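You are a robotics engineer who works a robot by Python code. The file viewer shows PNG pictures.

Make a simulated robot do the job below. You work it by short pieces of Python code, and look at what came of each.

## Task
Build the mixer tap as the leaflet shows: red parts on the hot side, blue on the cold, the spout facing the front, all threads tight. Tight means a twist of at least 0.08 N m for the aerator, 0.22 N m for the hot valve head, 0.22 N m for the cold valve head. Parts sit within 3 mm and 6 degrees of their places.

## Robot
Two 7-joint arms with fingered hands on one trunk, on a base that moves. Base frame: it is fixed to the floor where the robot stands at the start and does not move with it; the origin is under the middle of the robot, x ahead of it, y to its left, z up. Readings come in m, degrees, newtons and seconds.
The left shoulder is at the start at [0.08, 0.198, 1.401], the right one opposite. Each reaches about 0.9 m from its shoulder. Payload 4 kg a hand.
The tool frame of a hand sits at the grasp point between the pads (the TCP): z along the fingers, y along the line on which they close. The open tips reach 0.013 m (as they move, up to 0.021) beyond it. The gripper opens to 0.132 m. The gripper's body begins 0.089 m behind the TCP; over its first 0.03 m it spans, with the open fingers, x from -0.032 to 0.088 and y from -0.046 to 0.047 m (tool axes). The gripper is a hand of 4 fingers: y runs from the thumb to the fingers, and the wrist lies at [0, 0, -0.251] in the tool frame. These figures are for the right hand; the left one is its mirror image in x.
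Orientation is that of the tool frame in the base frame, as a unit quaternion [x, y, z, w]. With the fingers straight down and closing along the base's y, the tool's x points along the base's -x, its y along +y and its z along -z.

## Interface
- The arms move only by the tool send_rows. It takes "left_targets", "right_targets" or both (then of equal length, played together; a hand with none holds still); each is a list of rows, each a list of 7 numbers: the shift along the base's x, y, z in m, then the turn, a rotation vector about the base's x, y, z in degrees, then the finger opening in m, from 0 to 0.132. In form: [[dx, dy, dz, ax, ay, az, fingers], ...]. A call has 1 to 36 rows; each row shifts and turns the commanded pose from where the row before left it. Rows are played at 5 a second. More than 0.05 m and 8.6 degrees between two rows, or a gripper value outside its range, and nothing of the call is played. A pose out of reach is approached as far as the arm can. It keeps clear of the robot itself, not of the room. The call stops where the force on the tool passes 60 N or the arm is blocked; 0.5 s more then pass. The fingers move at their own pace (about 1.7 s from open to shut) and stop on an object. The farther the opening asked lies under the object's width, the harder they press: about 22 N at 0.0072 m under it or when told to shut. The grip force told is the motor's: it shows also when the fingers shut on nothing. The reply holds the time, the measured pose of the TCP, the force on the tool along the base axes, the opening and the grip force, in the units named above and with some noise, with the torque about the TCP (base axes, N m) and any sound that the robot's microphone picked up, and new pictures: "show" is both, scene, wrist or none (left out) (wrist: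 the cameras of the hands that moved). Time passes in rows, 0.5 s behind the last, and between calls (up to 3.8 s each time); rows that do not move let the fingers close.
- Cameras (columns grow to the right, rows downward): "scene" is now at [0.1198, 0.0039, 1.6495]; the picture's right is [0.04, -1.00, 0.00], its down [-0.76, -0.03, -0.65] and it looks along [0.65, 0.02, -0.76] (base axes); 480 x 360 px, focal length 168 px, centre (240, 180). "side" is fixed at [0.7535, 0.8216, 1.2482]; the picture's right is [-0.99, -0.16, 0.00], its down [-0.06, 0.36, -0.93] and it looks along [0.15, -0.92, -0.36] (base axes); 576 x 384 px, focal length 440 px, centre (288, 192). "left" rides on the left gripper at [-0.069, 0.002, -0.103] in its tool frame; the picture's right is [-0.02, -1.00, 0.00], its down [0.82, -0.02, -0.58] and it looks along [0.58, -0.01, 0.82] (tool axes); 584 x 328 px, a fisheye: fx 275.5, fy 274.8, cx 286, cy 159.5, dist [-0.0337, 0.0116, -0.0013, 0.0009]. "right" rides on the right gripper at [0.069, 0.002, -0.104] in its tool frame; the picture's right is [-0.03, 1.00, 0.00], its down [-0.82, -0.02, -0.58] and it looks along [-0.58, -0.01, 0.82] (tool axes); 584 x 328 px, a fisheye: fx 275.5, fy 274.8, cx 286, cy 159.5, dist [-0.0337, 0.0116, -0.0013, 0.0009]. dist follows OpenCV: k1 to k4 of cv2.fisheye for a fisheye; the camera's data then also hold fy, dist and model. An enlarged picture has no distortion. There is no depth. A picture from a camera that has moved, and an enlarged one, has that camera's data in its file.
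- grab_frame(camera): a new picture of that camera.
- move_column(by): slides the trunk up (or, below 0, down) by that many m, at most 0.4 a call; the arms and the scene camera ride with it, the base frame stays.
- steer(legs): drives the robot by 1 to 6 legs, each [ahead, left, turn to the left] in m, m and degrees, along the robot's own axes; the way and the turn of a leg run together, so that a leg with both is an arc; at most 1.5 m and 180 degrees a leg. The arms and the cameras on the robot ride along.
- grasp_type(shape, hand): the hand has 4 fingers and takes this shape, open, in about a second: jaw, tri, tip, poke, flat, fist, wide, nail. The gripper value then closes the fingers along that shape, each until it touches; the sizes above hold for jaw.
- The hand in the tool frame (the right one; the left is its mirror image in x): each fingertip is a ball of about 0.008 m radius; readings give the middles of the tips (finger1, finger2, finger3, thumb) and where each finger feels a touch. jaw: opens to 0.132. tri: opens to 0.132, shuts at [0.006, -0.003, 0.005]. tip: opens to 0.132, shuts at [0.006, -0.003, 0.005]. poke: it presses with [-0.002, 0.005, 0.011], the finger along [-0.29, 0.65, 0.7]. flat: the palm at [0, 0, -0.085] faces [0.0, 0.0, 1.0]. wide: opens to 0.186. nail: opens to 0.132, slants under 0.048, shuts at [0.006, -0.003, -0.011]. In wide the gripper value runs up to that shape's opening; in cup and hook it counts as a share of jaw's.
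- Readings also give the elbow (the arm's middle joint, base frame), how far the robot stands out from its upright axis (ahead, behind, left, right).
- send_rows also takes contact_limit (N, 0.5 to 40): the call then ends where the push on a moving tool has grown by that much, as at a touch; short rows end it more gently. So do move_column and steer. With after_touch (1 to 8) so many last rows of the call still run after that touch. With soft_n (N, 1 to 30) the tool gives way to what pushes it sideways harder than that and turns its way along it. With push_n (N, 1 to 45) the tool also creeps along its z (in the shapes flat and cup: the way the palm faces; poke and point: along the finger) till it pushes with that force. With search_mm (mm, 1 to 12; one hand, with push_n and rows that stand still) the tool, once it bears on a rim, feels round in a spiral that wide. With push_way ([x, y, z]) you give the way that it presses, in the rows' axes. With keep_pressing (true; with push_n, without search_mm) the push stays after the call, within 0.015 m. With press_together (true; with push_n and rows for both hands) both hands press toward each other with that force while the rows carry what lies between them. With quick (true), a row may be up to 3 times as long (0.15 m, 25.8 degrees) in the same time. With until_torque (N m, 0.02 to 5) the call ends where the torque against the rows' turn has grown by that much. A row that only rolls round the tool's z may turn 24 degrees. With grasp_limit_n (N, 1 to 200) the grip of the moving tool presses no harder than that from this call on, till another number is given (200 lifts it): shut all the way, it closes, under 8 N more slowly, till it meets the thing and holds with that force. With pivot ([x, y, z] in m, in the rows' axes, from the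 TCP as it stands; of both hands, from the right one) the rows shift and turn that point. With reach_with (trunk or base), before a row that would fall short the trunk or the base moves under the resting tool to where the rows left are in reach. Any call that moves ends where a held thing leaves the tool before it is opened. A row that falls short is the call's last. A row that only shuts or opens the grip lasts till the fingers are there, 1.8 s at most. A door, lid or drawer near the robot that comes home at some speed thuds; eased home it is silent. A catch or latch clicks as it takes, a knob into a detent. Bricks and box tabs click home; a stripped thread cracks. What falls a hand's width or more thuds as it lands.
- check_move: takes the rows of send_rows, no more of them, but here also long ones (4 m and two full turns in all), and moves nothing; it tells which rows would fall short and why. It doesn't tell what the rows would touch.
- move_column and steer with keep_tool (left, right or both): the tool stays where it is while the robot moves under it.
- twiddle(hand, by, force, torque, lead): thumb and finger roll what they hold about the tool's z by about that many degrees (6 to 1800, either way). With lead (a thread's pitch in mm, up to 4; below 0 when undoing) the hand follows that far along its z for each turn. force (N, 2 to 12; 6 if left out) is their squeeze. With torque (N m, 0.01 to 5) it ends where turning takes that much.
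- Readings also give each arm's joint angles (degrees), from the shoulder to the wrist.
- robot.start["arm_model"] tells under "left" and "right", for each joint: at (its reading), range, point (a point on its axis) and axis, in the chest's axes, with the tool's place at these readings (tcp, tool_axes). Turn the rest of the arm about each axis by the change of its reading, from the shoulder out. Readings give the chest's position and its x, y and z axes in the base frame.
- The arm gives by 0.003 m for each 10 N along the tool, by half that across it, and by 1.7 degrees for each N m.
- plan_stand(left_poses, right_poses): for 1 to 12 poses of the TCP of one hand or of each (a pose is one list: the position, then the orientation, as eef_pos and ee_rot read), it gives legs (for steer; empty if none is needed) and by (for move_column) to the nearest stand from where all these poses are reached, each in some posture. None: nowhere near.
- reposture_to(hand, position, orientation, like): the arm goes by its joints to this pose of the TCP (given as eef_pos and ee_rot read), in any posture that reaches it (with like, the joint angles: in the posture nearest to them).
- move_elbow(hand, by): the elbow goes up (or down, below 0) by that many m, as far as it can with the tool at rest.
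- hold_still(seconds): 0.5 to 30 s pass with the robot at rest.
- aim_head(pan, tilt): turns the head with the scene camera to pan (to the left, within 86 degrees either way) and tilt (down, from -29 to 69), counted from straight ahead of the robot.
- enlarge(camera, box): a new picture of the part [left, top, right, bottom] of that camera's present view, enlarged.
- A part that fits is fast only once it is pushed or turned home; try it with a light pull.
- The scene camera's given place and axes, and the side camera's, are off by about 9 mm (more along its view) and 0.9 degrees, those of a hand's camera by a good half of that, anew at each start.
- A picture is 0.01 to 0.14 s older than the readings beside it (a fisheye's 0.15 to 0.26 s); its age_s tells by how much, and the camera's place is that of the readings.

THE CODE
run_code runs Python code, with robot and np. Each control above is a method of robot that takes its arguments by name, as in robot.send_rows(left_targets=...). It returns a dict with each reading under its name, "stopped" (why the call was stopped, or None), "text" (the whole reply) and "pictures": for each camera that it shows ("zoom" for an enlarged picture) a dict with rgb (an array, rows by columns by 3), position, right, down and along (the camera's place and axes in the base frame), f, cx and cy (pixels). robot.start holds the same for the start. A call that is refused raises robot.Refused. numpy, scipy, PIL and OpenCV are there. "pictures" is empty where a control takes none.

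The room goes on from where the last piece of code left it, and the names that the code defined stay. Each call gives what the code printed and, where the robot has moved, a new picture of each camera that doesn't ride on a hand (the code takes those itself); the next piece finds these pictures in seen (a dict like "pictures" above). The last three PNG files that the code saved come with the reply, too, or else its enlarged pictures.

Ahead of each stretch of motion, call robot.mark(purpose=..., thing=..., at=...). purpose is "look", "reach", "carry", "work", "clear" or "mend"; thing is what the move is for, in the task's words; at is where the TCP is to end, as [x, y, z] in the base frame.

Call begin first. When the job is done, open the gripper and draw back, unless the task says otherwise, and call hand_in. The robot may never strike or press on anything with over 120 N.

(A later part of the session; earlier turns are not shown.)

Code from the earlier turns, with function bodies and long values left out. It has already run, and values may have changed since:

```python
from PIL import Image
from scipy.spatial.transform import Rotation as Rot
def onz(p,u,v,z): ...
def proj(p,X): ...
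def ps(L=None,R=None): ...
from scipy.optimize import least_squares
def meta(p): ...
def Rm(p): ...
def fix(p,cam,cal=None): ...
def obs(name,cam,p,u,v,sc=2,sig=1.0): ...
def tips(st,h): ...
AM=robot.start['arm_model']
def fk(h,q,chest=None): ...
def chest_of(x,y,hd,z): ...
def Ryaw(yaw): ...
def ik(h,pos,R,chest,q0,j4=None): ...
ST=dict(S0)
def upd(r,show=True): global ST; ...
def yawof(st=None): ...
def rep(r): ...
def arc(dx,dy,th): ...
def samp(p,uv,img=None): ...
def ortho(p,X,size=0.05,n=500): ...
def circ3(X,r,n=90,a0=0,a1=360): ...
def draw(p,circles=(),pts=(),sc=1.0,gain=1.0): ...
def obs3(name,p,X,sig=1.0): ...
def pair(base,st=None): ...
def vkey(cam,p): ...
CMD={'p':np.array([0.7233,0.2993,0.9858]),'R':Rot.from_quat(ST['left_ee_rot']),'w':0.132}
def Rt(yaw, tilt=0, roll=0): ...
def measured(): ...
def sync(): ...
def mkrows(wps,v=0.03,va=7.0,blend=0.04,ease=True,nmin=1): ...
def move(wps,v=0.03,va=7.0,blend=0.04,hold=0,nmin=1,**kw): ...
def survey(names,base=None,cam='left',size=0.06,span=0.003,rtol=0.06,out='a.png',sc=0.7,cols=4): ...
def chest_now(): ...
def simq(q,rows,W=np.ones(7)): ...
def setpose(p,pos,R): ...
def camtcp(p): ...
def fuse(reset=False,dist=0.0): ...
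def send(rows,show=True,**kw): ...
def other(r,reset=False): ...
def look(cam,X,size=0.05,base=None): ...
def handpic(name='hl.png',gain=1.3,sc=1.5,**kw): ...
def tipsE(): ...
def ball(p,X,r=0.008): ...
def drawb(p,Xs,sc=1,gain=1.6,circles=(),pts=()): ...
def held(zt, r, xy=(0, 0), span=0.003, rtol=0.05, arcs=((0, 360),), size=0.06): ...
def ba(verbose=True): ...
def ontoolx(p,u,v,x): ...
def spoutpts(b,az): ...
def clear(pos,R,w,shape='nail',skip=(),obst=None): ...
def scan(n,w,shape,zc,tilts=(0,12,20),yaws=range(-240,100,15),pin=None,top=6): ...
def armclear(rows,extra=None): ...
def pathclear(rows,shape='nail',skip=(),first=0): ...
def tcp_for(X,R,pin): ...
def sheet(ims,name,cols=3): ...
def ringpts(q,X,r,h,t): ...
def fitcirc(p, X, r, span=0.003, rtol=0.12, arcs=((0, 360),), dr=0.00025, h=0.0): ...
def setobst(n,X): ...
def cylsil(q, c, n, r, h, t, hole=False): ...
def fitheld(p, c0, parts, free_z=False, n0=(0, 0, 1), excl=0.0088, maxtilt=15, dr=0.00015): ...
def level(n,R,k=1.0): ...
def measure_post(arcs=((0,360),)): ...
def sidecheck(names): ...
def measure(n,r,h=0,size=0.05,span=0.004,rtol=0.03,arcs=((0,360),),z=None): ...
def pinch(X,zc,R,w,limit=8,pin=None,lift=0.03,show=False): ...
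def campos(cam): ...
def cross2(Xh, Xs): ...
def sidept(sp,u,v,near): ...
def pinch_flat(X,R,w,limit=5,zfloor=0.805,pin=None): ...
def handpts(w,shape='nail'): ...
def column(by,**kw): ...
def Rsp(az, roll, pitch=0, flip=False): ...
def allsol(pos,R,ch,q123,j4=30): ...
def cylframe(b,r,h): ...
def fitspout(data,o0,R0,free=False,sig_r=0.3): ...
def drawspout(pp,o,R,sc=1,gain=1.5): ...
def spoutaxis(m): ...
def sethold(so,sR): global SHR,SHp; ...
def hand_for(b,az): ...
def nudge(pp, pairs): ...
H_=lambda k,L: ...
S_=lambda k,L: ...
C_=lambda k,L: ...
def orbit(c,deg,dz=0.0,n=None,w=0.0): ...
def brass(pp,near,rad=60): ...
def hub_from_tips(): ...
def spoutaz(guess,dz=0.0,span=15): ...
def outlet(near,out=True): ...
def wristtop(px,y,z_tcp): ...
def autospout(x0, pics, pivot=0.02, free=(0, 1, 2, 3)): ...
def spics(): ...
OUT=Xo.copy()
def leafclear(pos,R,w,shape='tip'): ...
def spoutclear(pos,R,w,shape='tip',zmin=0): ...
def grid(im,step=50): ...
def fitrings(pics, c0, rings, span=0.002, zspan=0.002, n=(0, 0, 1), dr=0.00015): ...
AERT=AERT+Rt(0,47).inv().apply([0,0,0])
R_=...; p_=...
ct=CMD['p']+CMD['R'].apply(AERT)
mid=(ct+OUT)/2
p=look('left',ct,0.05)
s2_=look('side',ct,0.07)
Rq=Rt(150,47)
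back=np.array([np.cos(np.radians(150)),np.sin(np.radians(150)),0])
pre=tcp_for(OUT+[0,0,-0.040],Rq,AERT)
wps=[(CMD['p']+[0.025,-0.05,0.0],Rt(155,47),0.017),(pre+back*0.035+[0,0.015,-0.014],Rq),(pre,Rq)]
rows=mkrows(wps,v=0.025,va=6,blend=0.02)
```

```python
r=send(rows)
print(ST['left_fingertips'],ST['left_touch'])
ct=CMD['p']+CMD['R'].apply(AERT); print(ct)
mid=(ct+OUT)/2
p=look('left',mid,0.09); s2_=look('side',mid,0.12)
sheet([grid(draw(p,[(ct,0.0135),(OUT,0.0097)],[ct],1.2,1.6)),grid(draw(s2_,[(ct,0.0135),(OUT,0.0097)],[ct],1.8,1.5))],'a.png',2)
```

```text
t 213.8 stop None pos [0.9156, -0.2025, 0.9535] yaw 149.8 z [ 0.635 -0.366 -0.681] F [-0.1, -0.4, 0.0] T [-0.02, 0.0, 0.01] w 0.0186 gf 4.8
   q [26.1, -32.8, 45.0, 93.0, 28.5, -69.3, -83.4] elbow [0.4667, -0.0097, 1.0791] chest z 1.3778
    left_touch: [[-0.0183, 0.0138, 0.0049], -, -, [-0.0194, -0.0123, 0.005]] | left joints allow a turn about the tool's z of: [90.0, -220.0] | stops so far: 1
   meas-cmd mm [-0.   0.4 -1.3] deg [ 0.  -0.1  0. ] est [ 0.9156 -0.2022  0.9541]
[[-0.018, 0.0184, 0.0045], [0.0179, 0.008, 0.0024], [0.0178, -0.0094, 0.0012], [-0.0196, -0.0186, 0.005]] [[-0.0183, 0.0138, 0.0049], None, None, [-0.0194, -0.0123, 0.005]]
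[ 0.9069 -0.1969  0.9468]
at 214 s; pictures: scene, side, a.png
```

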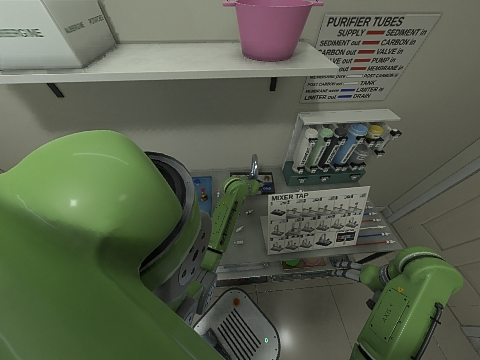

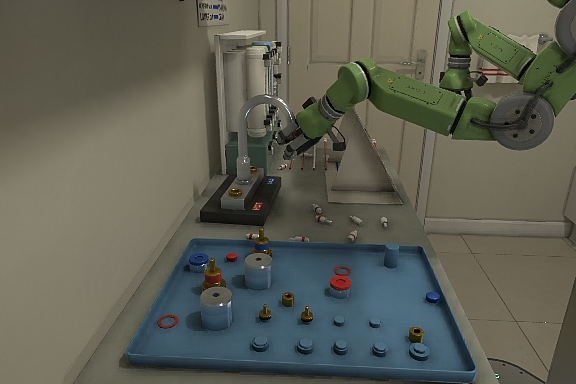

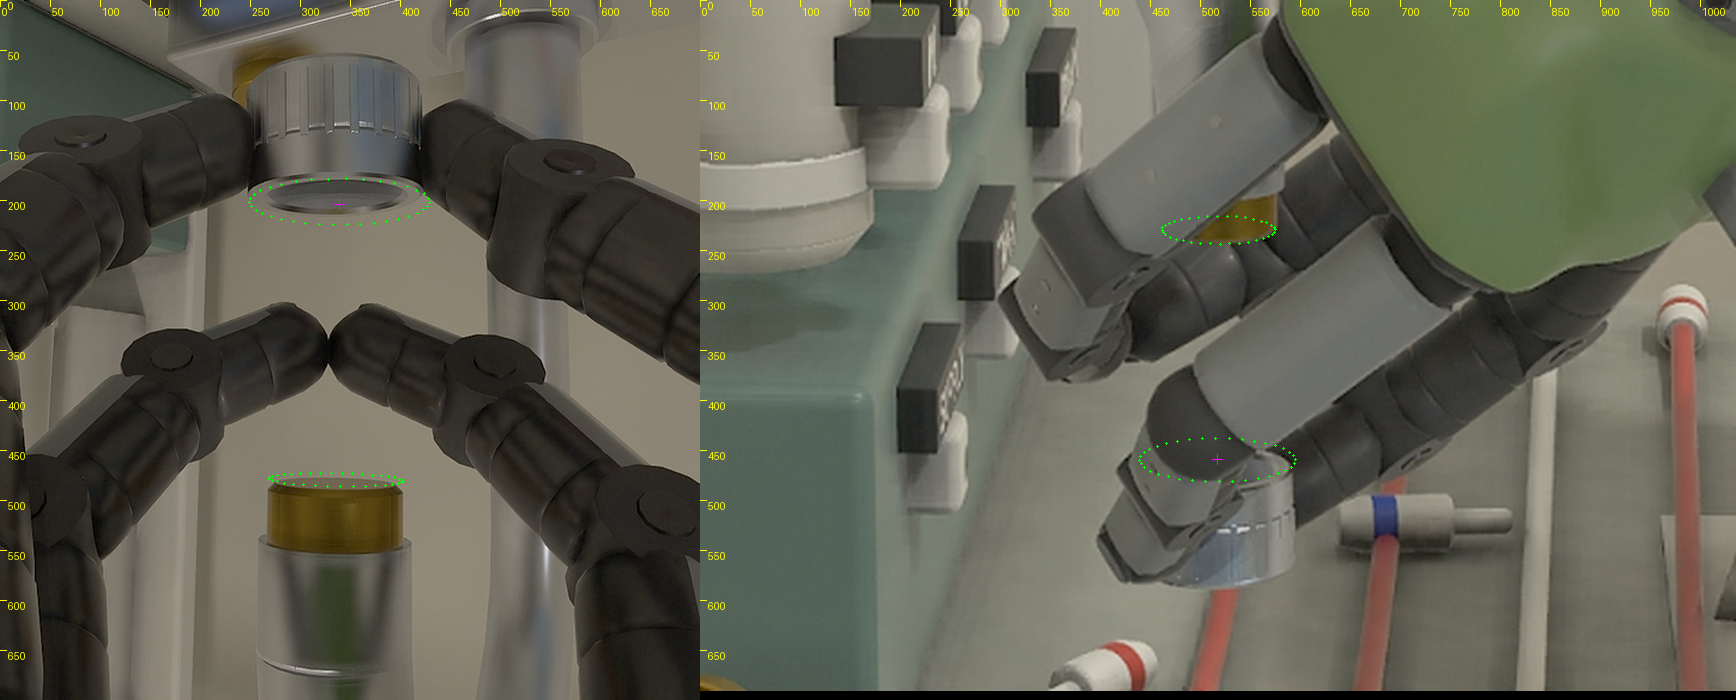

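```python
AERT=CMD['R'].inv().apply(ct+[0.0008,-0.0009,-0.0012]-CMD['p'])
G=tcp_for(OUT+[0,0,-0.004],Rq,AERT)
r=move([(G,Rq)],v=0.008,contact_limit=3)
ct=CMD['p']+CMD['R'].apply(AERT); print(ct)
mid=(ct+OUT)/2
p=look('left',mid,0.05); s2_=look('side',mid,0.07)
sheet([grid(draw(p,[(ct,0.0133),(OUT,0.0097)],[ct],1.2,1.6)),grid(draw(s2_,[(ct,0.0133),(OUT,0.0097)],[ct],1.8,1.5))],'a.png',2)
```

```text
t 216.0 stop None pos [0.9136, -0.2013, 0.9924] yaw 150.0 z [ 0.634 -0.363 -0.683] F [-0.2, -0.4, 0.3] T [-0.02, 0.01, 0.02] w 0.0183 gf 4.2
   q [26.0, -34.1, 49.7, 95.8, 30.5, -76.8, -79.7] elbow [0.471, -0.0119, 1.0894] chest z 1.3778
    left_touch: [[-0.0182, 0.0141, 0.0051], -, -, [-0.0184, -0.0124, 0.0047]] | left joints allow a turn about the tool's z of: [90.0, -170.0] | stops so far: 1
   meas-cmd mm [-1.1 -0.4  0.9] deg [ 0.  -0.   0.1] est [ 0.9144 -0.2018  0.9925]
[ 0.9065 -0.1973  0.984 ]
at 216 s; pictures: scene, side, a.png
```

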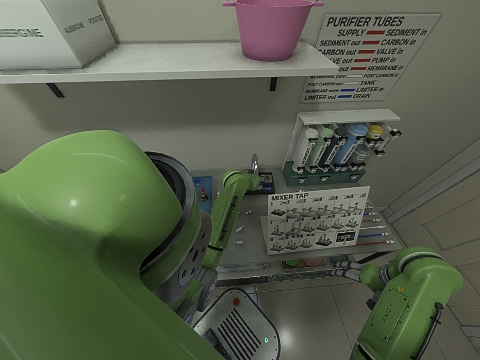

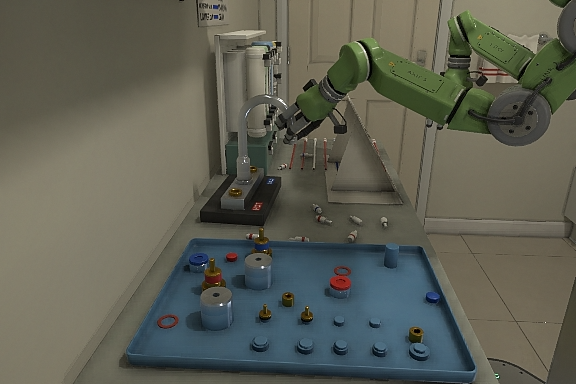

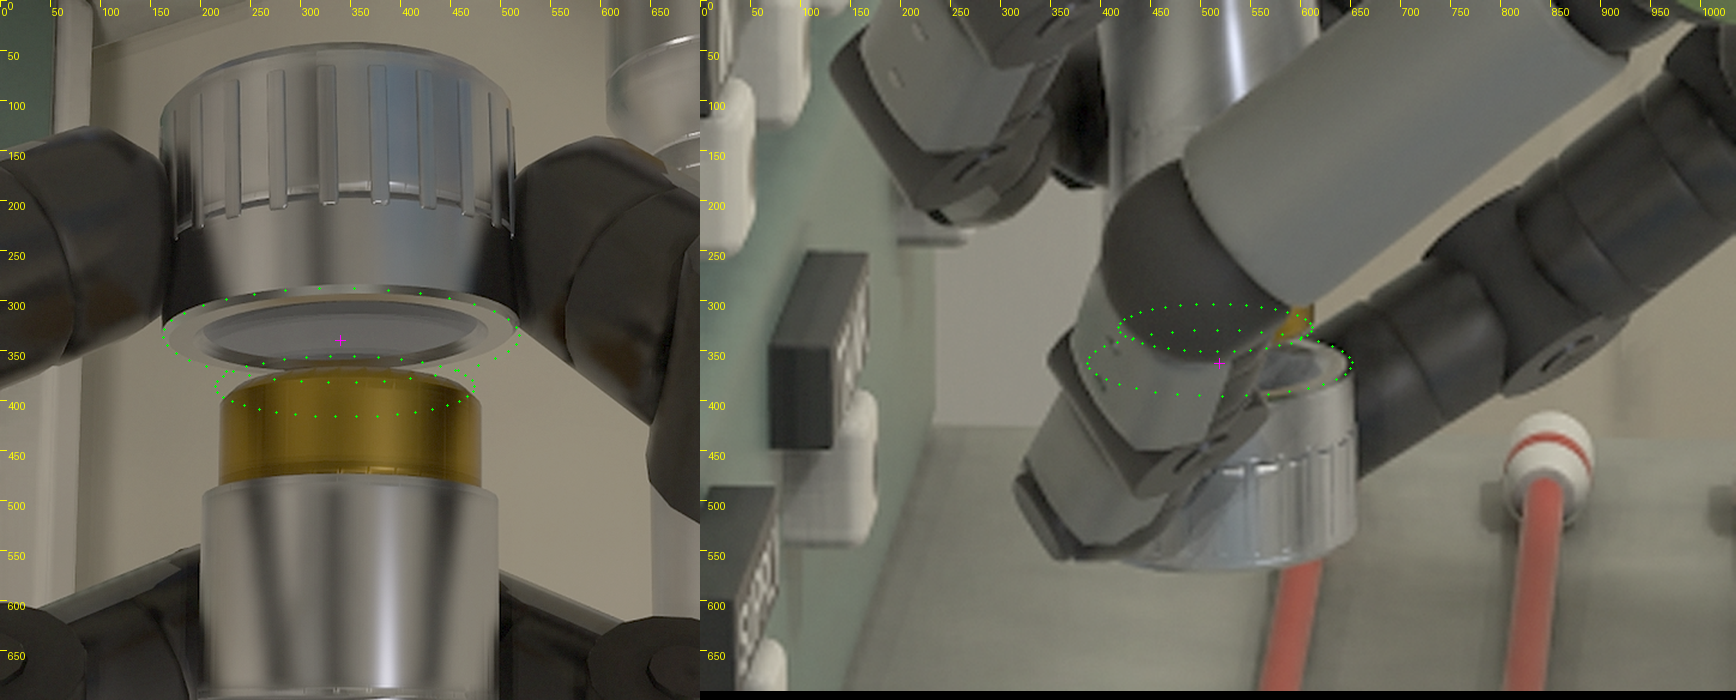

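```python
d=0.00035*np.array([np.cos(np.radians(60)),np.sin(np.radians(60)),0])
z0=CMD['p'][2]
r=move([(CMD['p']+d+[0,0,0.002],Rq),(CMD['p']+d+[0,0,0.014],Rq)],v=0.0012,blend=0.001,contact_limit=2.0)
ct=CMD['p']+CMD['R'].apply(AERT); print(ct,'rise',CMD['p'][2]-z0)
def aerpics(name='a.png'):
    c=OUT+[0,0,-0.002]
    p=look('left',c,0.05); s2_=look('side',c,0.07)
    sheet([grid(draw(p,[(OUT,0.0097)],[],1.0,1.6)),grid(draw(s2_,[(OUT,0.0097)],[],1.5,1.5))],name,2); return p,s2_
aerpics();
```

```text
t 218.1 stop stopped in row 8 (left hand): the force on the tool changed by as much as was asked; the commanded pose now lies on the row's line, as far along as the tool got pos [0.9149, -0.2007, 0.9987] yaw 149.7 z [ 0.634 -0.367 -0.681] F [0.4, 1.0, 1.3] T [0.03, 0.0, 0.0] w 0.0185 gf 5.8
   q [26.2, -34.2, 50.5, 96.0, 30.9, -78.0, -79.3] elbow [0.474, -0.0136, 1.0915] chest z 1.3778
    left_touch: [[-0.018, 0.0141, 0.0047], -, -, [-0.0191, -0.0129, 0.0048]] | left joints allow a turn about the tool's z of: [90.0, -140.0] | stops so far: 1 | stopped in row 8 (left hand): the force on the tool changed by as much as was asked; the commanded pose now lies on the row's line, as far along as the tool got
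   meas-cmd mm [ 0.4  0.2 -8.1] deg [ 0.  -0.1 -0. ] est [ 0.915  -0.2013  0.9984]
[ 0.9071 -0.1968  0.9899] rise 0.00591521072630341
at 218 s; pictures: scene, side, a.png
```

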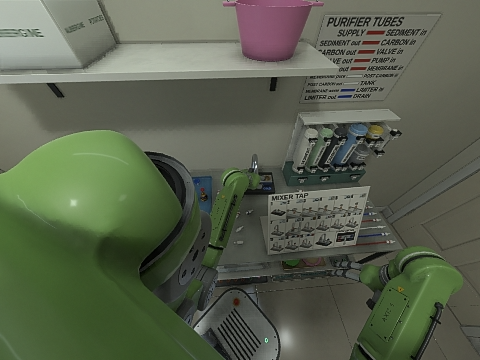

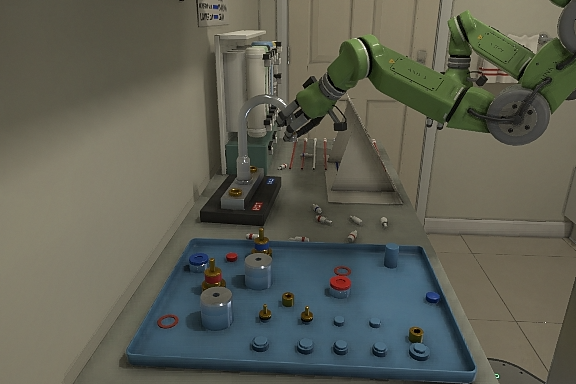

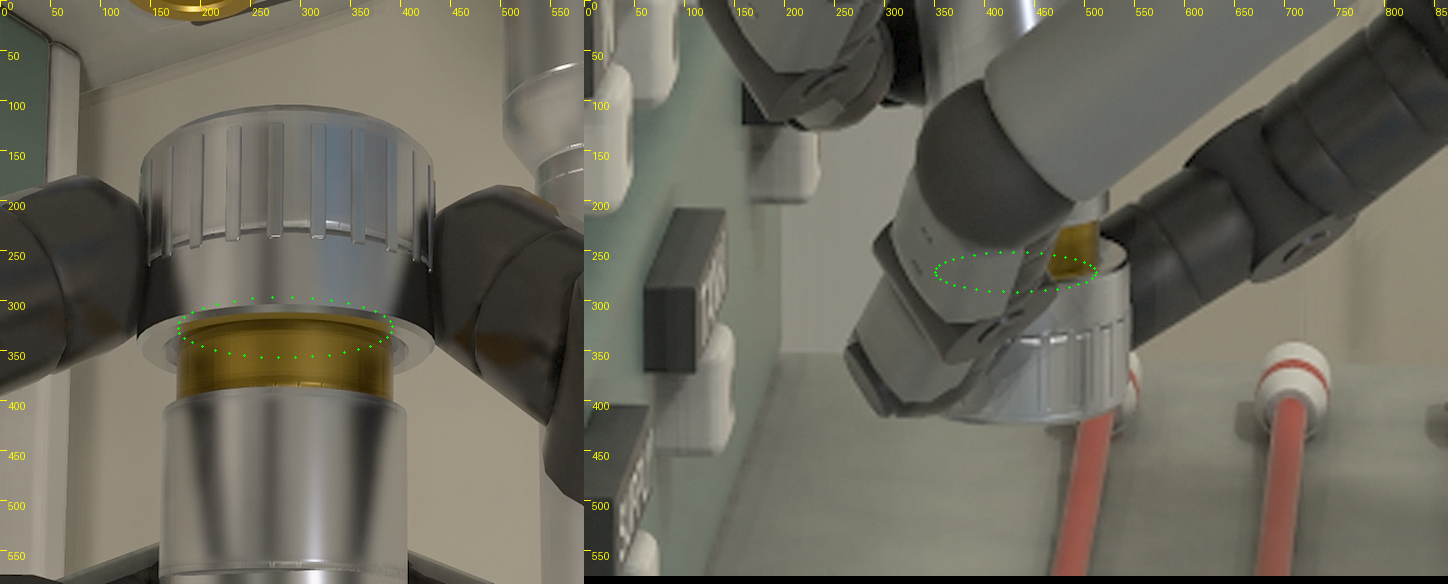

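```python
AX=np.array([0.9070,-0.1970,0])
robot.mark(purpose='work',thing='aerator',at=[float(x) for x in tcp_for(OUT+[0,0,0.003],Rt(243,47),AERT)])
rows=orbit(AX,93,n=14,w=0.012)
armclear(rows)
r=send(rows,grasp_limit_n=10,push_n=2,push_way=[0,0,1],until_torque=0.15)
print(ST['left_fingertips'])
ct=CMD['p']+CMD['R'].apply(AERT); print(ct)
aerpics();
```

```text
arm clear spout 0.158 leaflet 0.036 q end [  -0.    5.   49.   47.    7. -146.   61.]
t 221.4 stop None pos [0.9108, -0.1894, 1.0011] yaw -117.1 z [ 0.334  0.655 -0.678] F [0.2, -0.1, -1.8] T [-0.01, 0.01, -0.01] w 0.0184 gf 9.1
   q [0.4, 3.8, 51.8, 46.5, 8.5, -144.1, 60.0] elbow [0.6049, -0.1361, 1.1447] chest z 1.3783
    left_touch: [[-0.0196, 0.0138, 0.006], -, -, [-0.0194, -0.0131, 0.006]] | left joints allow a turn about the tool's z of: [230.0, -110.0] | stops so far: 1
   meas-cmd mm [ 0.4 -0.2  3.2] deg [ 0.2 -0.2  0. ] est [ 0.9112 -0.189   1.0017]
[[-0.0174, 0.019, 0.0046], [0.018, 0.0062, 0.0009], [0.0175, -0.008, 0.001], [-0.0183, -0.0181, 0.0054]]
[ 0.9072 -0.1971  0.9931]
at 221 s; pictures: scene, side, a.png
```

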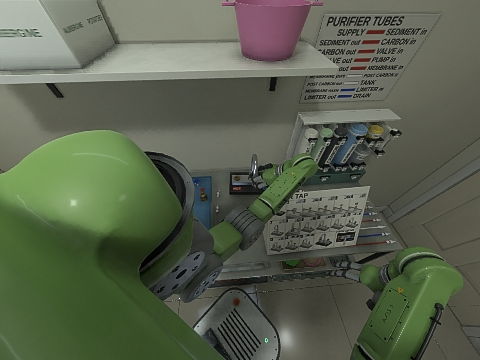

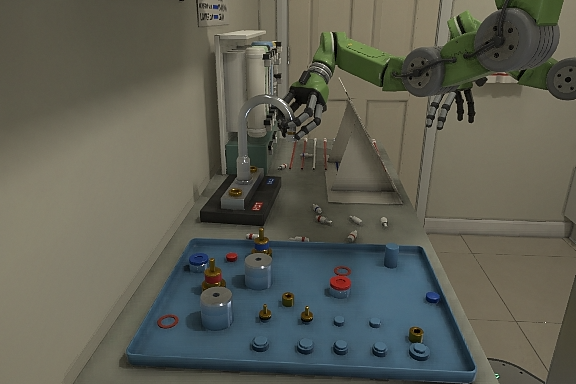

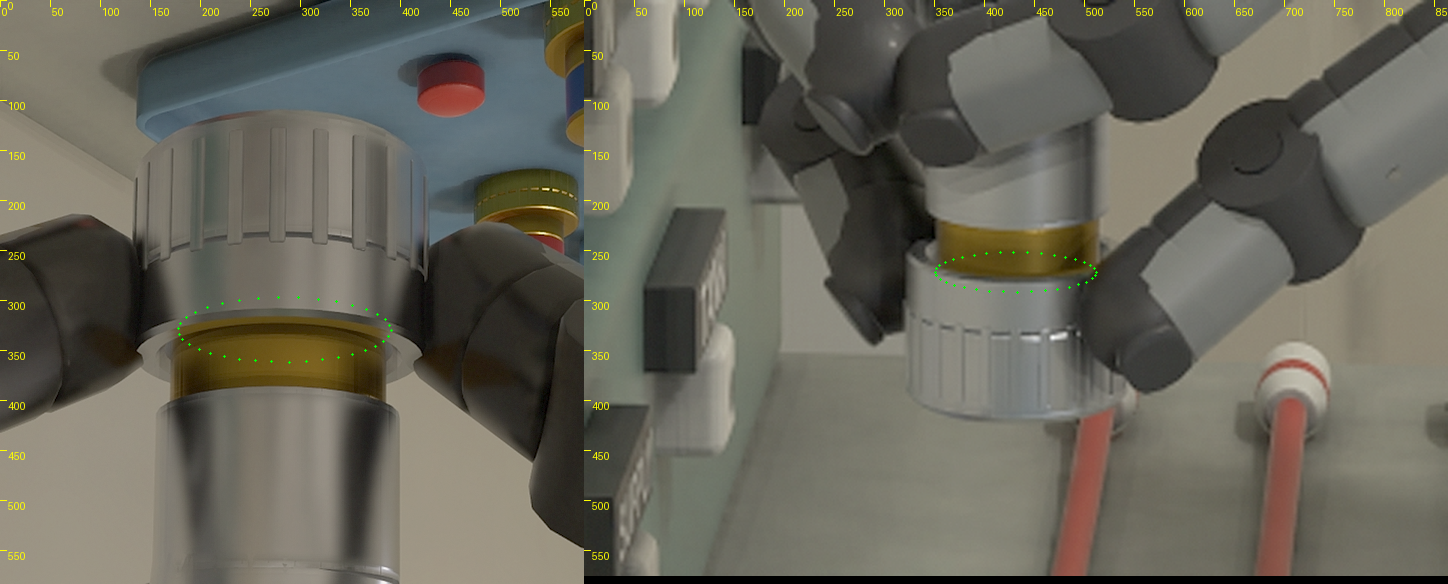

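```python
r=send([[0,0,-0.0012,0,0,0,0.012]]*5,contact_limit=4)
ct=CMD['p']+CMD['R'].apply(AERT); print(ct)
aerpics();
```

```text
t 222.8 stop stopped in row 4 (left hand): the force on the tool changed by as much as was asked; the commanded pose now lies on the row's line, as far along as the tool got pos [0.9109, -0.1896, 1.0006] yaw -117.3 z [ 0.336  0.653 -0.679] F [0.7, -0.1, 0.8] T [-0.02, 0.02, -0.04] w 0.0192 gf 7.7
   q [0.4, 3.8, 51.7, 46.5, 8.3, -143.8, 59.8] elbow [0.6066, -0.1384, 1.146] chest z 1.3772
    left_touch: [[-0.0187, 0.0141, 0.0064], -, -, [-0.0193, -0.0129, 0.0056]] | left joints allow a turn about the tool's z of: [230.0, -110.0] | stops so far: 1 | stopped in row 4 (left hand): the force on the tool changed by as much as was asked; the commanded pose now lies on the row's line, as far along as the tool got
   meas-cmd mm [ 0.  -0.6  5. ] deg [-0.1 -0.1 -0.1] est [ 0.9112 -0.1896  1.0006]
[ 0.9072 -0.1977  0.9921]
at 223 s; pictures: scene, side, a.png
```

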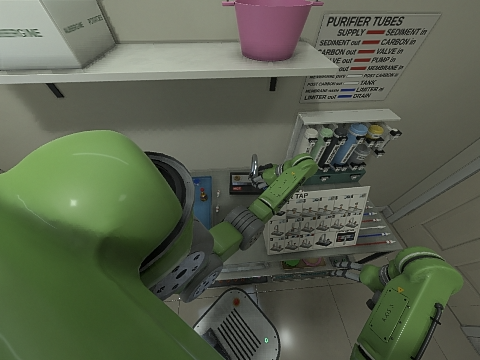

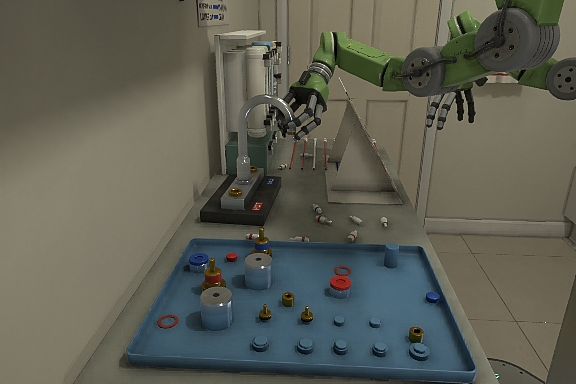

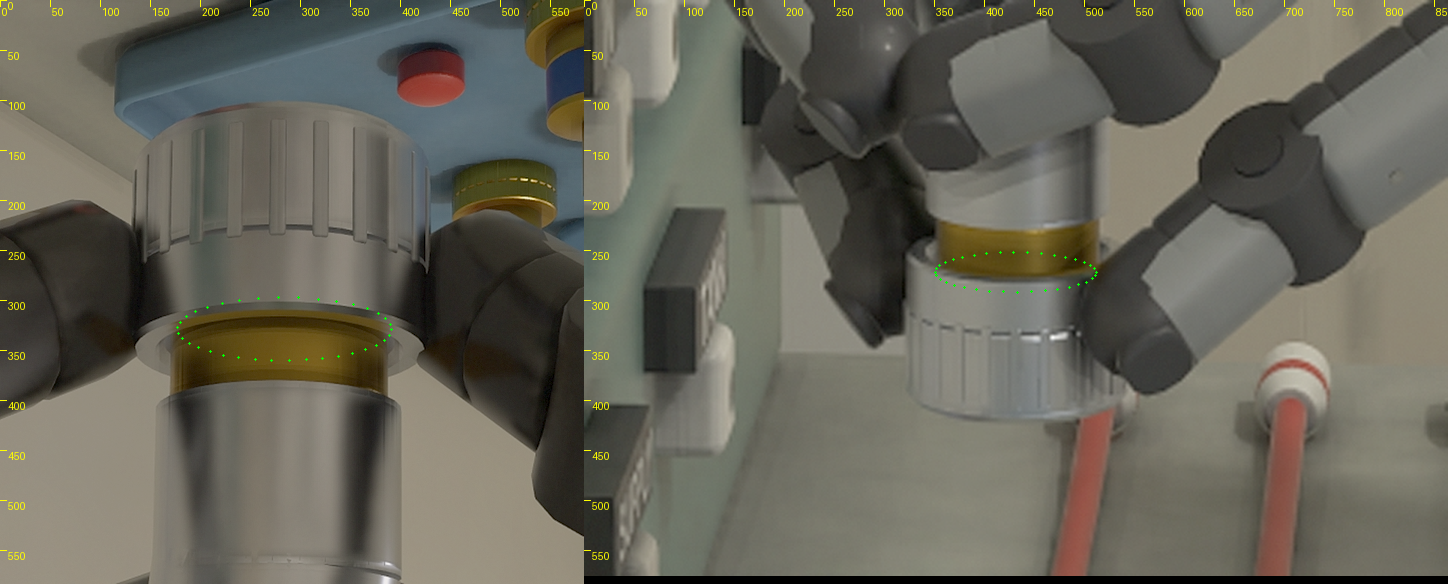

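```python
def azof():
    x=CMD['R'].apply([0,0,-1]); return np.degrees(np.arctan2(x[1],x[0]))%360
def arcrows(az1,zp,w,step=8.3,w0=None,ease=True):
    # TCP rows that keep the pinch on the outlet's axis
    az0=azof(); z0=(CMD['p']+CMD['R'].apply(PINA))[2]; n=int(np.ceil(abs(az1-az0)/step+(1.2 if ease else 0)))
    vel=np.ones(n)
    if ease: vel[0]=vel[-1]=0.45
    s=np.cumsum(vel)/vel.sum(); rows=[]; p0,R0=CMD['p'],CMD['R']; e0=(CMD['p']+CMD['R'].apply(PINA)-AX)*[1,1,0]
    for t in s:
        R=Rt(az0+(az1-az0)*t,47); p=tcp_for(AX+[0,0,z0+(zp-z0)*t]+e0*(1-t),R,PINA)
        rows.append([float(x) for x in list(p-p0)+list(np.degrees((R*R0.inv()).as_rotvec()))+[w]]); p0,R0=p,R
    return rows
PINA=np.array([-0.0185,0,0.0045]); AX=np.array([0.9071,-0.1971,0])
def stroke(zp,pitch=0.002,az0=102,az1=244,tq=0.10,grip=9,step=8.3,show=False):
    rows=[[0,0,0,0,0,0,0.038]]+arcrows(az0,zp,0.038)
    r=send(rows,show=show,contact_limit=None) if False else send(rows,show=show)
    if r['stopped']: rep(r); return r
    r=send([[0,0,0,0,0,0,0.012]],show=show,grasp_limit_n=grip); print('grip F',ST['left_force'],'T',ST['left_torque'],'gf',ST['left_grip_force'],ST['left_fingertips'][0],ST['left_fingertips'][3])
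    r=send(arcrows(az1,zp+pitch*(az1-az0)/360,0.012,step),until_torque=tq)
    return r
rows=arcrows(102,0.9815,0.038); print(len(rows),np.abs(np.array(rows)[:,5]).max()); armclear(rows)
r=stroke(0.9815,show=True)
aerpics();
```

```text
19 7.86258558047587
arm clear spout 0.156 leaflet 0.036 q end [  46.  -17.   54.   73.   89. -115. -120.]
t 228.1 stop None pos [0.9076, -0.205, 0.9993] yaw 102.2 z [ 0.155 -0.714 -0.683] F [0.2, -0.1, 0.0] T [0.01, 0.0, 0.03] w 0.0376 gf 0.1
   q [43.8, -17.0, 54.4, 71.7, 83.2, -114.5, -119.3] elbow [0.5665, -0.0173, 1.1042] chest z 1.3772
    left joints allow a turn about the tool's z of: [60.0, -310.0] | stops so far: 1
   meas-cmd mm [-1.1  0.9  0.7] deg [0.1 0.  0.3] est [ 0.9085 -0.2057  0.9985]
t 229.2 stop None pos [0.9081, -0.2055, 0.9988] yaw 102.2 z [ 0.158 -0.714 -0.682] F [0.5, -0.5, 0.0] T [-0.05, 0.02, 0.03] w 0.0213 gf 9.3
   q [43.8, -17.0, 54.3, 71.6, 83.1, -114.4, -119.3] elbow [0.5647, -0.0176, 1.1043] chest z 1.3772
    left_mean force: [0.59, -0.34, 0.37] | left_touch: [[-0.0181, 0.013, 0.006], -, -, [-0.0192, -0.0145, 0.0059]] | left joints allow a turn about the tool's z of: [60.0, -310.0] | stops so far: 1
   meas-cmd mm [-0.  -0.  -0.1] deg [ 0.  -0.   0.2] est [ 0.9085 -0.2058  0.9984]
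grip F [0.5, -0.5, 0.0] T [-0.05, 0.02, 0.03] gf 9.3 [-0.0182, 0.0187, 0.0057] [-0.0182, -0.0193, 0.0045]
t 233.3 stop None pos [0.9111, -0.1901, 0.9994] yaw -116.7 z [ 0.324  0.655 -0.682] F [-1.8, -2.7, 0.1] T [-0.02, 0.05, 0.0] w 0.0201 gf 9.0
   q [0.7, 3.8, 53.9, 43.0, 8.3, -143.0, 60.6] elbow [0.6089, -0.1384, 1.1489] chest z 1.3764
    left_touch: [[-0.018, 0.0131, 0.0048], -, -, [-0.02, -0.0134, 0.0052]] | left joints allow a turn about the tool's z of: [230.0, -110.0] | stops so far: 1
   meas-cmd mm [ 0.5 -0.8  0.4] deg [ 0.1  0.1 -0.4] est [ 0.9113 -0.189   0.999 ]
at 233 s; pictures: scene, side, a.png
```

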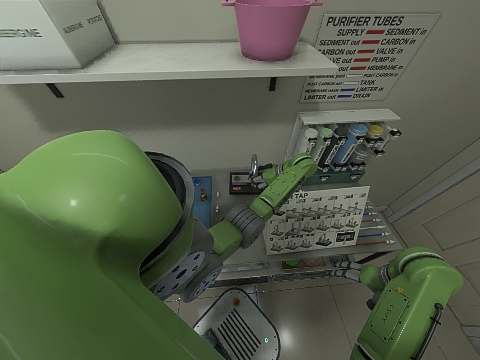

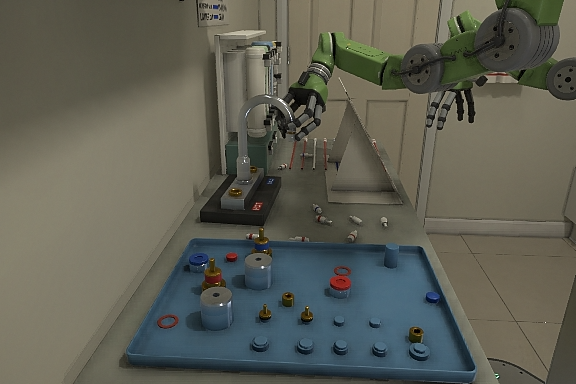

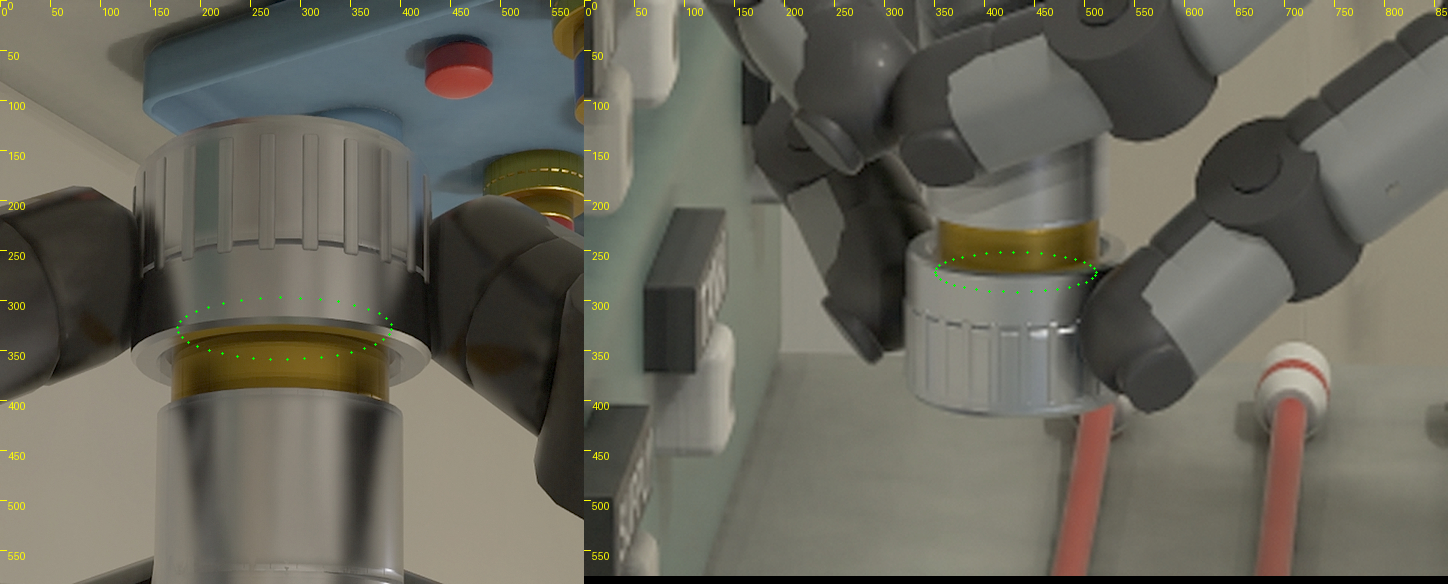

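```python
AX=np.array([0.9069,-0.1974,0]); ZP=0.9821; ims=[]
for k in range(3):
    r=stroke(ZP,pitch=0.0015); ZP+=0.0006
    ims.append(grid(draw(look('side',OUT+[0,0,-0.002],0.06),[(OUT,0.0097)],[],1.0,1.5)))
    if r['stopped']: break
sheet(ims,'a.png',3)
```

```text
grip F [0.7, -1.0, 0.3] T [-0.07, -0.05, 0.01] gf 9.1 [-0.0181, 0.0192, 0.0044] [-0.0187, -0.0184, 0.0051]
t 244.6 stop None pos [0.9098, -0.1878, 0.9992] yaw -116.6 z [ 0.321  0.659 -0.681] F [-0.7, -3.7, 0.5] T [-0.03, 0.01, -0.04] w 0.0196 gf 9.0
   q [0.7, 2.8, 56.6, 41.1, 8.5, -143.1, 60.9] elbow [0.6069, -0.1355, 1.1514] chest z 1.3751
    left_touch: [[-0.0183, 0.0146, 0.0046], -, -, [-0.0177, -0.0122, 0.0035]] | left joints allow a turn about the tool's z of: [230.0, -110.0] | stops so far: 1
   meas-cmd mm [-0.9  1.3 -0.4] deg [ 0.2  0.1 -0.3] est [ 0.9108 -0.1887  0.9992]
grip F [0.7, 0.0, 0.1] T [-0.03, -0.04, 0.02] gf 10.0 [-0.0178, 0.0193, 0.0035] [-0.0178, -0.0194, 0.0043]
t 256.1 stop None pos [0.911, -0.1884, 0.9984] yaw -115.8 z [ 0.321  0.655 -0.684] F [0.6, -2.1, 1.8] T [-0.06, 0.0, 0.01] w 0.0195 gf 9.2
   q [0.7, 2.6, 58.4, 38.7, 7.9, -141.9, 61.1] elbow [0.607, -0.1359, 1.1555] chest z 1.3735
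    left_touch: [[-0.0173, 0.0146, 0.0038], -, -, [-0.0171, -0.0129, 0.0057]] | left joints allow a turn about the tool's z of: [230.0, -110.0] | stops so far: 1
   meas-cmd mm [-0.3  0.5 -1.1] deg [-0.2 -0.1  0.1] est [ 0.9109 -0.1889  0.9997]
grip F [0.4, -0.1, -0.2] T [0.0, -0.04, 0.03] gf 9.2 [-0.0177, 0.0188, 0.005] [-0.0189, -0.019, 0.0047]
t 267.0 stop None pos [0.9111, -0.1882, 1.0003] yaw -116.7 z [ 0.318  0.657 -0.683] F [-0.8, -1.3, -1.5] T [-0.02, -0.04, -0.02] w 0.0191 gf 9.0
   q [0.8, 2.2, 60.3, 36.8, 7.7, -141.4, 60.3] elbow [0.6077, -0.1358, 1.1562] chest z 1.3737
    left_touch: [[-0.0175, 0.0133, 0.0051], -, -, [-0.0179, -0.0127, 0.005]] | left joints allow a turn about the tool's z of: [230.0, -110.0] | stops so far: 1
   meas-cmd mm [ 0.6  1.1 -0.1] deg [ 0.   0.4 -0.2] est [ 0.9111 -0.1888  1.0005]
at 267 s; pictures: scene, side, a.png
```

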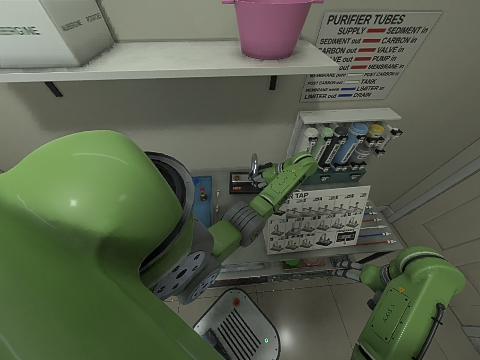

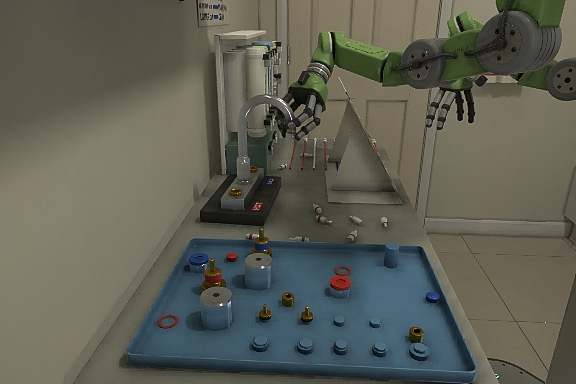

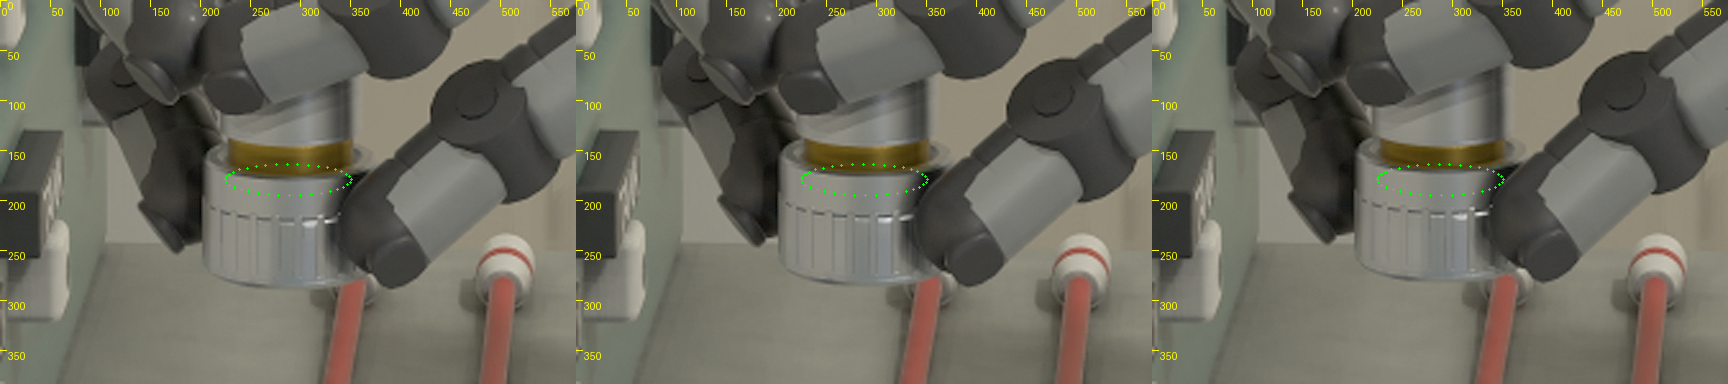

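```python
AX=np.array([0.9069,-0.1977,0]); ims=[]
for k in range(2):
    r=stroke(ZP,pitch=0.0015); ZP+=0.0006
    ims.append(grid(draw(look('side',OUT+[0,0,-0.002],0.06),[(OUT,0.0097)],[],1.0,1.5)))
    if r['stopped'] or ST['left_torque'][2]<-0.07: break
sheet(ims,'a.png',3)
```

```text
grip F [1.5, 0.3, -0.7] T [-0.06, -0.03, 0.02] gf 9.2 [-0.0182, 0.0188, 0.0044] [-0.0187, -0.019, 0.0052]
t 278.4 stop None pos [0.911, -0.1895, 1.0012] yaw -116.4 z [ 0.315  0.657 -0.685] F [-0.1, -0.5, -0.5] T [-0.04, -0.01, -0.03] w 0.021 gf 8.8
   q [0.8, 2.1, 61.9, 34.8, 7.6, -141.0, 60.7] elbow [0.6086, -0.1386, 1.1657] chest z 1.3745
    left_touch: [[-0.0189, 0.0138, 0.005], -, -, [-0.0184, -0.0131, 0.0045]] | left joints allow a turn about the tool's z of: [230.0, -110.0] | stops so far: 1
   meas-cmd mm [0.1 0.3 0.9] deg [-0.   0.4 -0. ] est [ 0.911  -0.1893  1.0013]
t 282.4 stop stopped in row 14 (right hand): the arm was blocked; the commanded pose is now the measured one pos [0.916, -0.2002, 1.0031] yaw 163.4 z [ 0.696 -0.205 -0.688] F [-0.2, 0.0, -0.1] T [0.0, 0.03, 0.03] w 0.0381 gf 0.1
   q [17.8, -43.4, 67.0, 85.0, 11.8, -73.8, -58.0] elbow [0.4725, -0.0091, 1.1125] chest z 1.3752
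    left joints allow a turn about the tool's z of: [110.0, -10.0] | the left upper arm leant on something, up to 21 N | stops so far: 2 | stopped in row 14 (right hand): the arm was blocked; the commanded pose is now the measured one
at 282 s; pictures: scene, side, a.png
```

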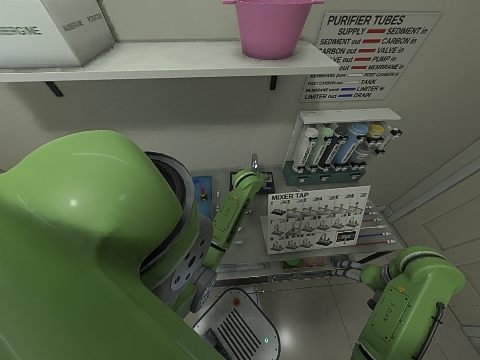

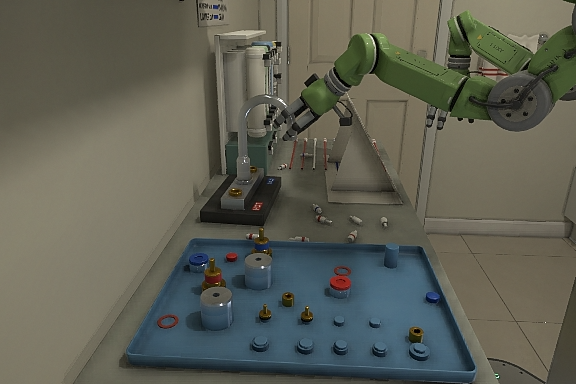

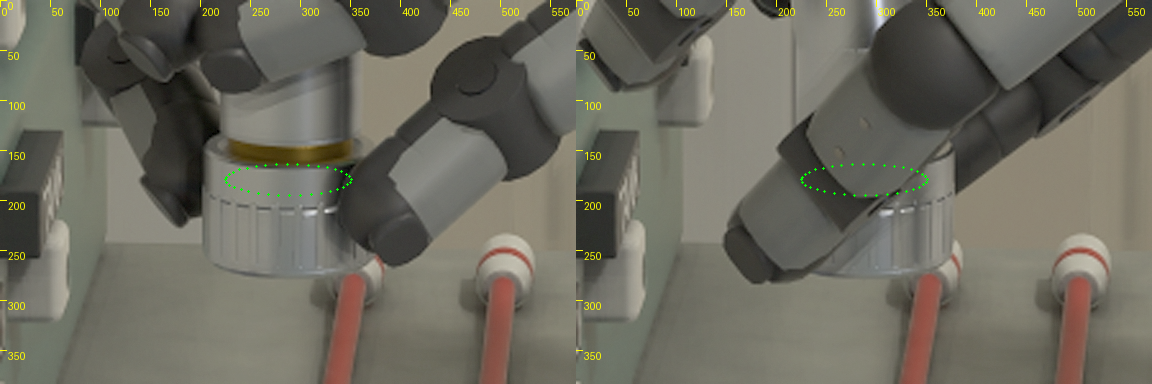

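```python
print(ST['text'])
for q in ([17.8,-43.4,67.0,85.0,11.8,-73.8,-58.0],[26.2,-34.2,50.5,96.0,30.9,-78.0,-79.3],[53.8,-46.6,41.6,104.8,29.1,-63.6,-90.0]):
    t,R_,pts,axs=fk('left',np.array(q),chest_now()); print(np.round(pts[:5],3).tolist()); print(np.round(axs[:4],2).tolist())
a=robot.enlarge(camera='side',box=[400,0,576,150])['pictures']['zoom']; b=robot.enlarge(camera='scene',box=[100,200,340,360])['pictures']['zoom']
sheet([Image.fromarray((255*(a['rgb']/255.)**0.7).astype(np.uint8)),Image.fromarray((255*(b['rgb']/255.)**0.7).astype(np.uint8))],'a.png',2)
```

```text
time_s: 282.4
left_eef_pos: [0.916, -0.2002, 1.0031]
left_ee_rot: [0.909, -0.132, 0.391, 0.056]
left_force: [-0.2, 0.0, -0.1]
left_torque: [0.0, 0.03, 0.03]
left_gripper_width: 0.0381
left_grip_force: 0.1
left_shape: tip
left_fingertips: [[-0.0183, 0.0272, 0.0046], [0.0175, 0.027, 0.0052], [0.0184, -0.0266, 0.0052], [-0.0183, -0.0275, 0.0043]]
left_joint angles: [17.8, -43.4, 67.0, 85.0, 11.8, -73.8, -58.0]
left_elbow: [0.4725, -0.0091, 1.1125]
right_eef_pos: [0.4864, -0.5158, 0.9656]
right_ee_rot: [0.383, 0.924, 0.0, -0.001]
right_force: [-0.3, -0.7, -0.4]
right_torque: [0.03, -0.02, -0.02]
right_gripper_width: 0.1319
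right_grip_force: 0.0
right_shape: jaw
right_fingertips: [[0.0181, 0.0734, 0.0056], [-0.0179, 0.0737, 0.0053], [-0.0181, -0.0748, 0.005], [0.0175, -0.074, 0.0049]]
right_joint angles: [-7.0, -24.3, 63.6, 77.1, 111.2, 158.1, 28.2]
right_elbow: [0.26, -0.3336, 1.117]
left joints allow a turn about the tool's z of: [110.0, -10.0]
the left upper arm leant on something, up to 21 N
trunk travel left (down, up): [-0.783, 0.057]
robot x, y, heading: [0.2888, -0.0993, -45.2]
stands out: [0.553, 0.275, 0.425, 0.275]
chest position: [0.2901, -0.1012, 1.3752]
chest axes: [[0.706, -0.7082, -0.0014], [0.7082, 0.706, -0.0002], [0.0011, -0.0008, 1.0]]
head pan, tilt: [45.0, 52.1]
stops so far: 2
stopped in row 14 (right hand): the arm was blocked; the commanded pose is now the measured one
[[0.484, -0.017, 1.476], [0.484, -0.017, 1.375], [0.381, 0.036, 1.253], [0.471, -0.01, 1.114], [0.563, -0.058, 1.111]]
[[-0.0, 0.0, 1.0], [-0.46, -0.89, -0.0], [-0.46, -0.89, -0.0], [-0.46, -0.89, -0.0]]
[[0.484, -0.017, 1.476], [0.484, -0.017, 1.375], [0.395, 0.014, 1.236], [0.472, -0.013, 1.085], [0.57, -0.046, 1.089]]
[[-0.0, 0.0, 1.0], [-0.32, -0.95, 0.0], [-0.32, -0.95, 0.0], [-0.32, -0.95, 0.0]]
[[0.484, -0.017, 1.476], [0.484, -0.017, 1.375], [0.363, -0.035, 1.26], [0.384, -0.032, 1.09], [0.486, -0.017, 1.071]]
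[[-0.0, 0.0, 1.0], [0.15, -0.99, 0.0], [0.15, -0.99, 0.0], [0.15, -0.99, 0.0]]
at 282 s; pictures: a.png
```

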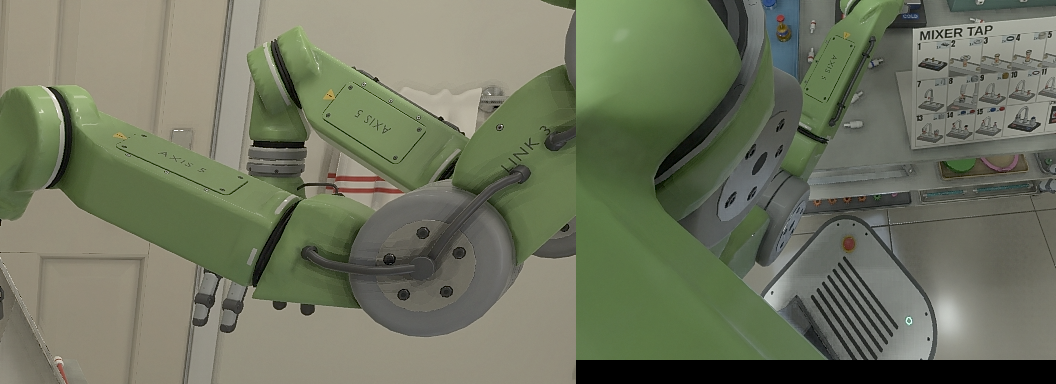

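```python
robot.mark(purpose='mend',thing='aerator',at=[float(x) for x in CMD['p']])
r=robot.move_elbow(hand='left',by=-0.035); other(r,True); print(r['text'][-400:])
print(np.round(fk('left',np.array(ST['left_joint angles']),chest_now())[2][:5],3))
```

```text
t 283.1 stop None pos [0.9159, -0.2, 1.003] yaw 163.4 z [ 0.696 -0.205 -0.688] F [-0.6, -0.8, 0.2] T [-0.01, -0.03, -0.02] w 0.0381 gf 0.0
   q [17.8, -43.4, 67.0, 85.0, 11.7, -73.8, -57.9] elbow [0.4725, -0.0091, 1.1125] chest z 1.3752
    the left upper arm leant on something, up to 5 N | stops so far: 2
   meas-cmd mm [-0.1  0.2 -0.1] est [ 0.9165 -0.2004  1.0029]
1, 28.2]
right_elbow: [0.26, -0.3336, 1.117]
the left upper arm leant on something, up to 5 N
trunk travel left (down, up): [-0.783, 0.057]
robot x, y, heading: [0.2888, -0.0993, -45.2]
stands out: [0.553, 0.275, 0.425, 0.275]
chest position: [0.29, -0.101, 1.3752]
chest axes: [[0.706, -0.7082, -0.0013], [0.7082, 0.706, -0.0003], [0.0011, -0.0007, 1.0]]
head pan, tilt: [45.0, 52.1]
stops so far: 2
[[ 0.484 -0.016  1.476]
 [ 0.484 -0.016  1.375]
 [ 0.381  0.036  1.253]
 [ 0.47  -0.01   1.114]
 [ 0.563 -0.057  1.111]]
at 283 s; pictures: scene, side
```

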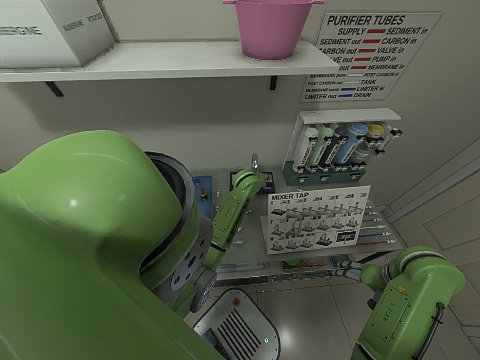

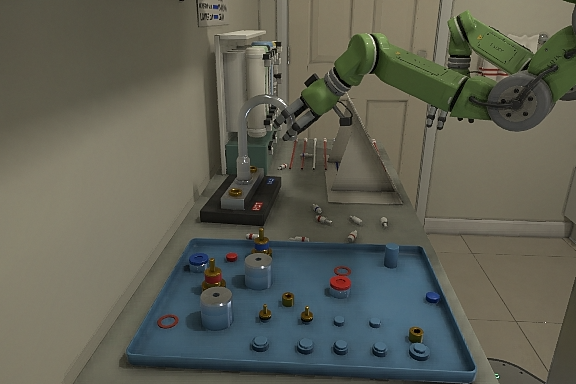

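```python
q0=np.array(ST['left_joint angles']); ch=chest_now(); t0,R0_,_,_=fk('left',q0,ch)
def ik3(pos,R,ch,q0,j3):
    rg=np.array(AM['left']['range'])
    def f(q):
        t,Rt_,_,_=fk('left',q,ch)
        return np.concatenate([(t-pos)*1000,Rot.from_matrix(Rt_@R.as_matrix().T).as_rotvec()*300,[(q[2]-j3)*0.1]])
    return least_squares(f,np.clip(q0,rg[:,0]+.01,rg[:,1]-.01),bounds=(rg[:,0],rg[:,1])).x
for j3 in (55,45,35,25):
    q1=ik3(t0,Rot.from_matrix(R0_),ch,q0,j3)
    dev=[fk('left',q0+(q1-q0)*s,ch)[0]-t0 for s in (0.25,0.5,0.75)]
    print(j3,np.round(q1,1),np.round(np.array(dev[1])*1000,1),np.round(fk('left',q1,ch)[2][2:4],3).tolist())
print(robot.check_move(left_targets=arcrows(102,ZP,0.038))['text'])
```

```text
55 [ 17.8 -36.   55.   93.7  13.8 -78.9 -56.8] [ 0.  -0.  -0.4] [[0.396, 0.029, 1.239], [0.475, -0.012, 1.092]]
45 [ 17.8 -29.9  45.  100.6  15.3 -82.6 -55.9] [ 0.  -0.1 -1.3] [[0.41, 0.022, 1.23], [0.479, -0.014, 1.077]]
35 [ 17.8 -23.9  35.  107.2  16.7 -85.8 -55.1] [ 0.1 -0.1 -2.7] [[0.423, 0.015, 1.222], [0.484, -0.017, 1.064]]
25 [ 17.8 -18.   25.  113.5  17.8 -88.6 -54.4] [ 0.1 -0.2 -4.8] [[0.438, 0.007, 1.216], [0.488, -0.019, 1.053]]
every row is in reach
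left fingertips at the last pose, as now bent (base frame): [[0.88, -0.205, 0.983], [0.885, -0.229, 1.01], [0.938, -0.218, 1.01], [0.933, -0.194, 0.983]]
at 283 s; pictures: scene, side
```

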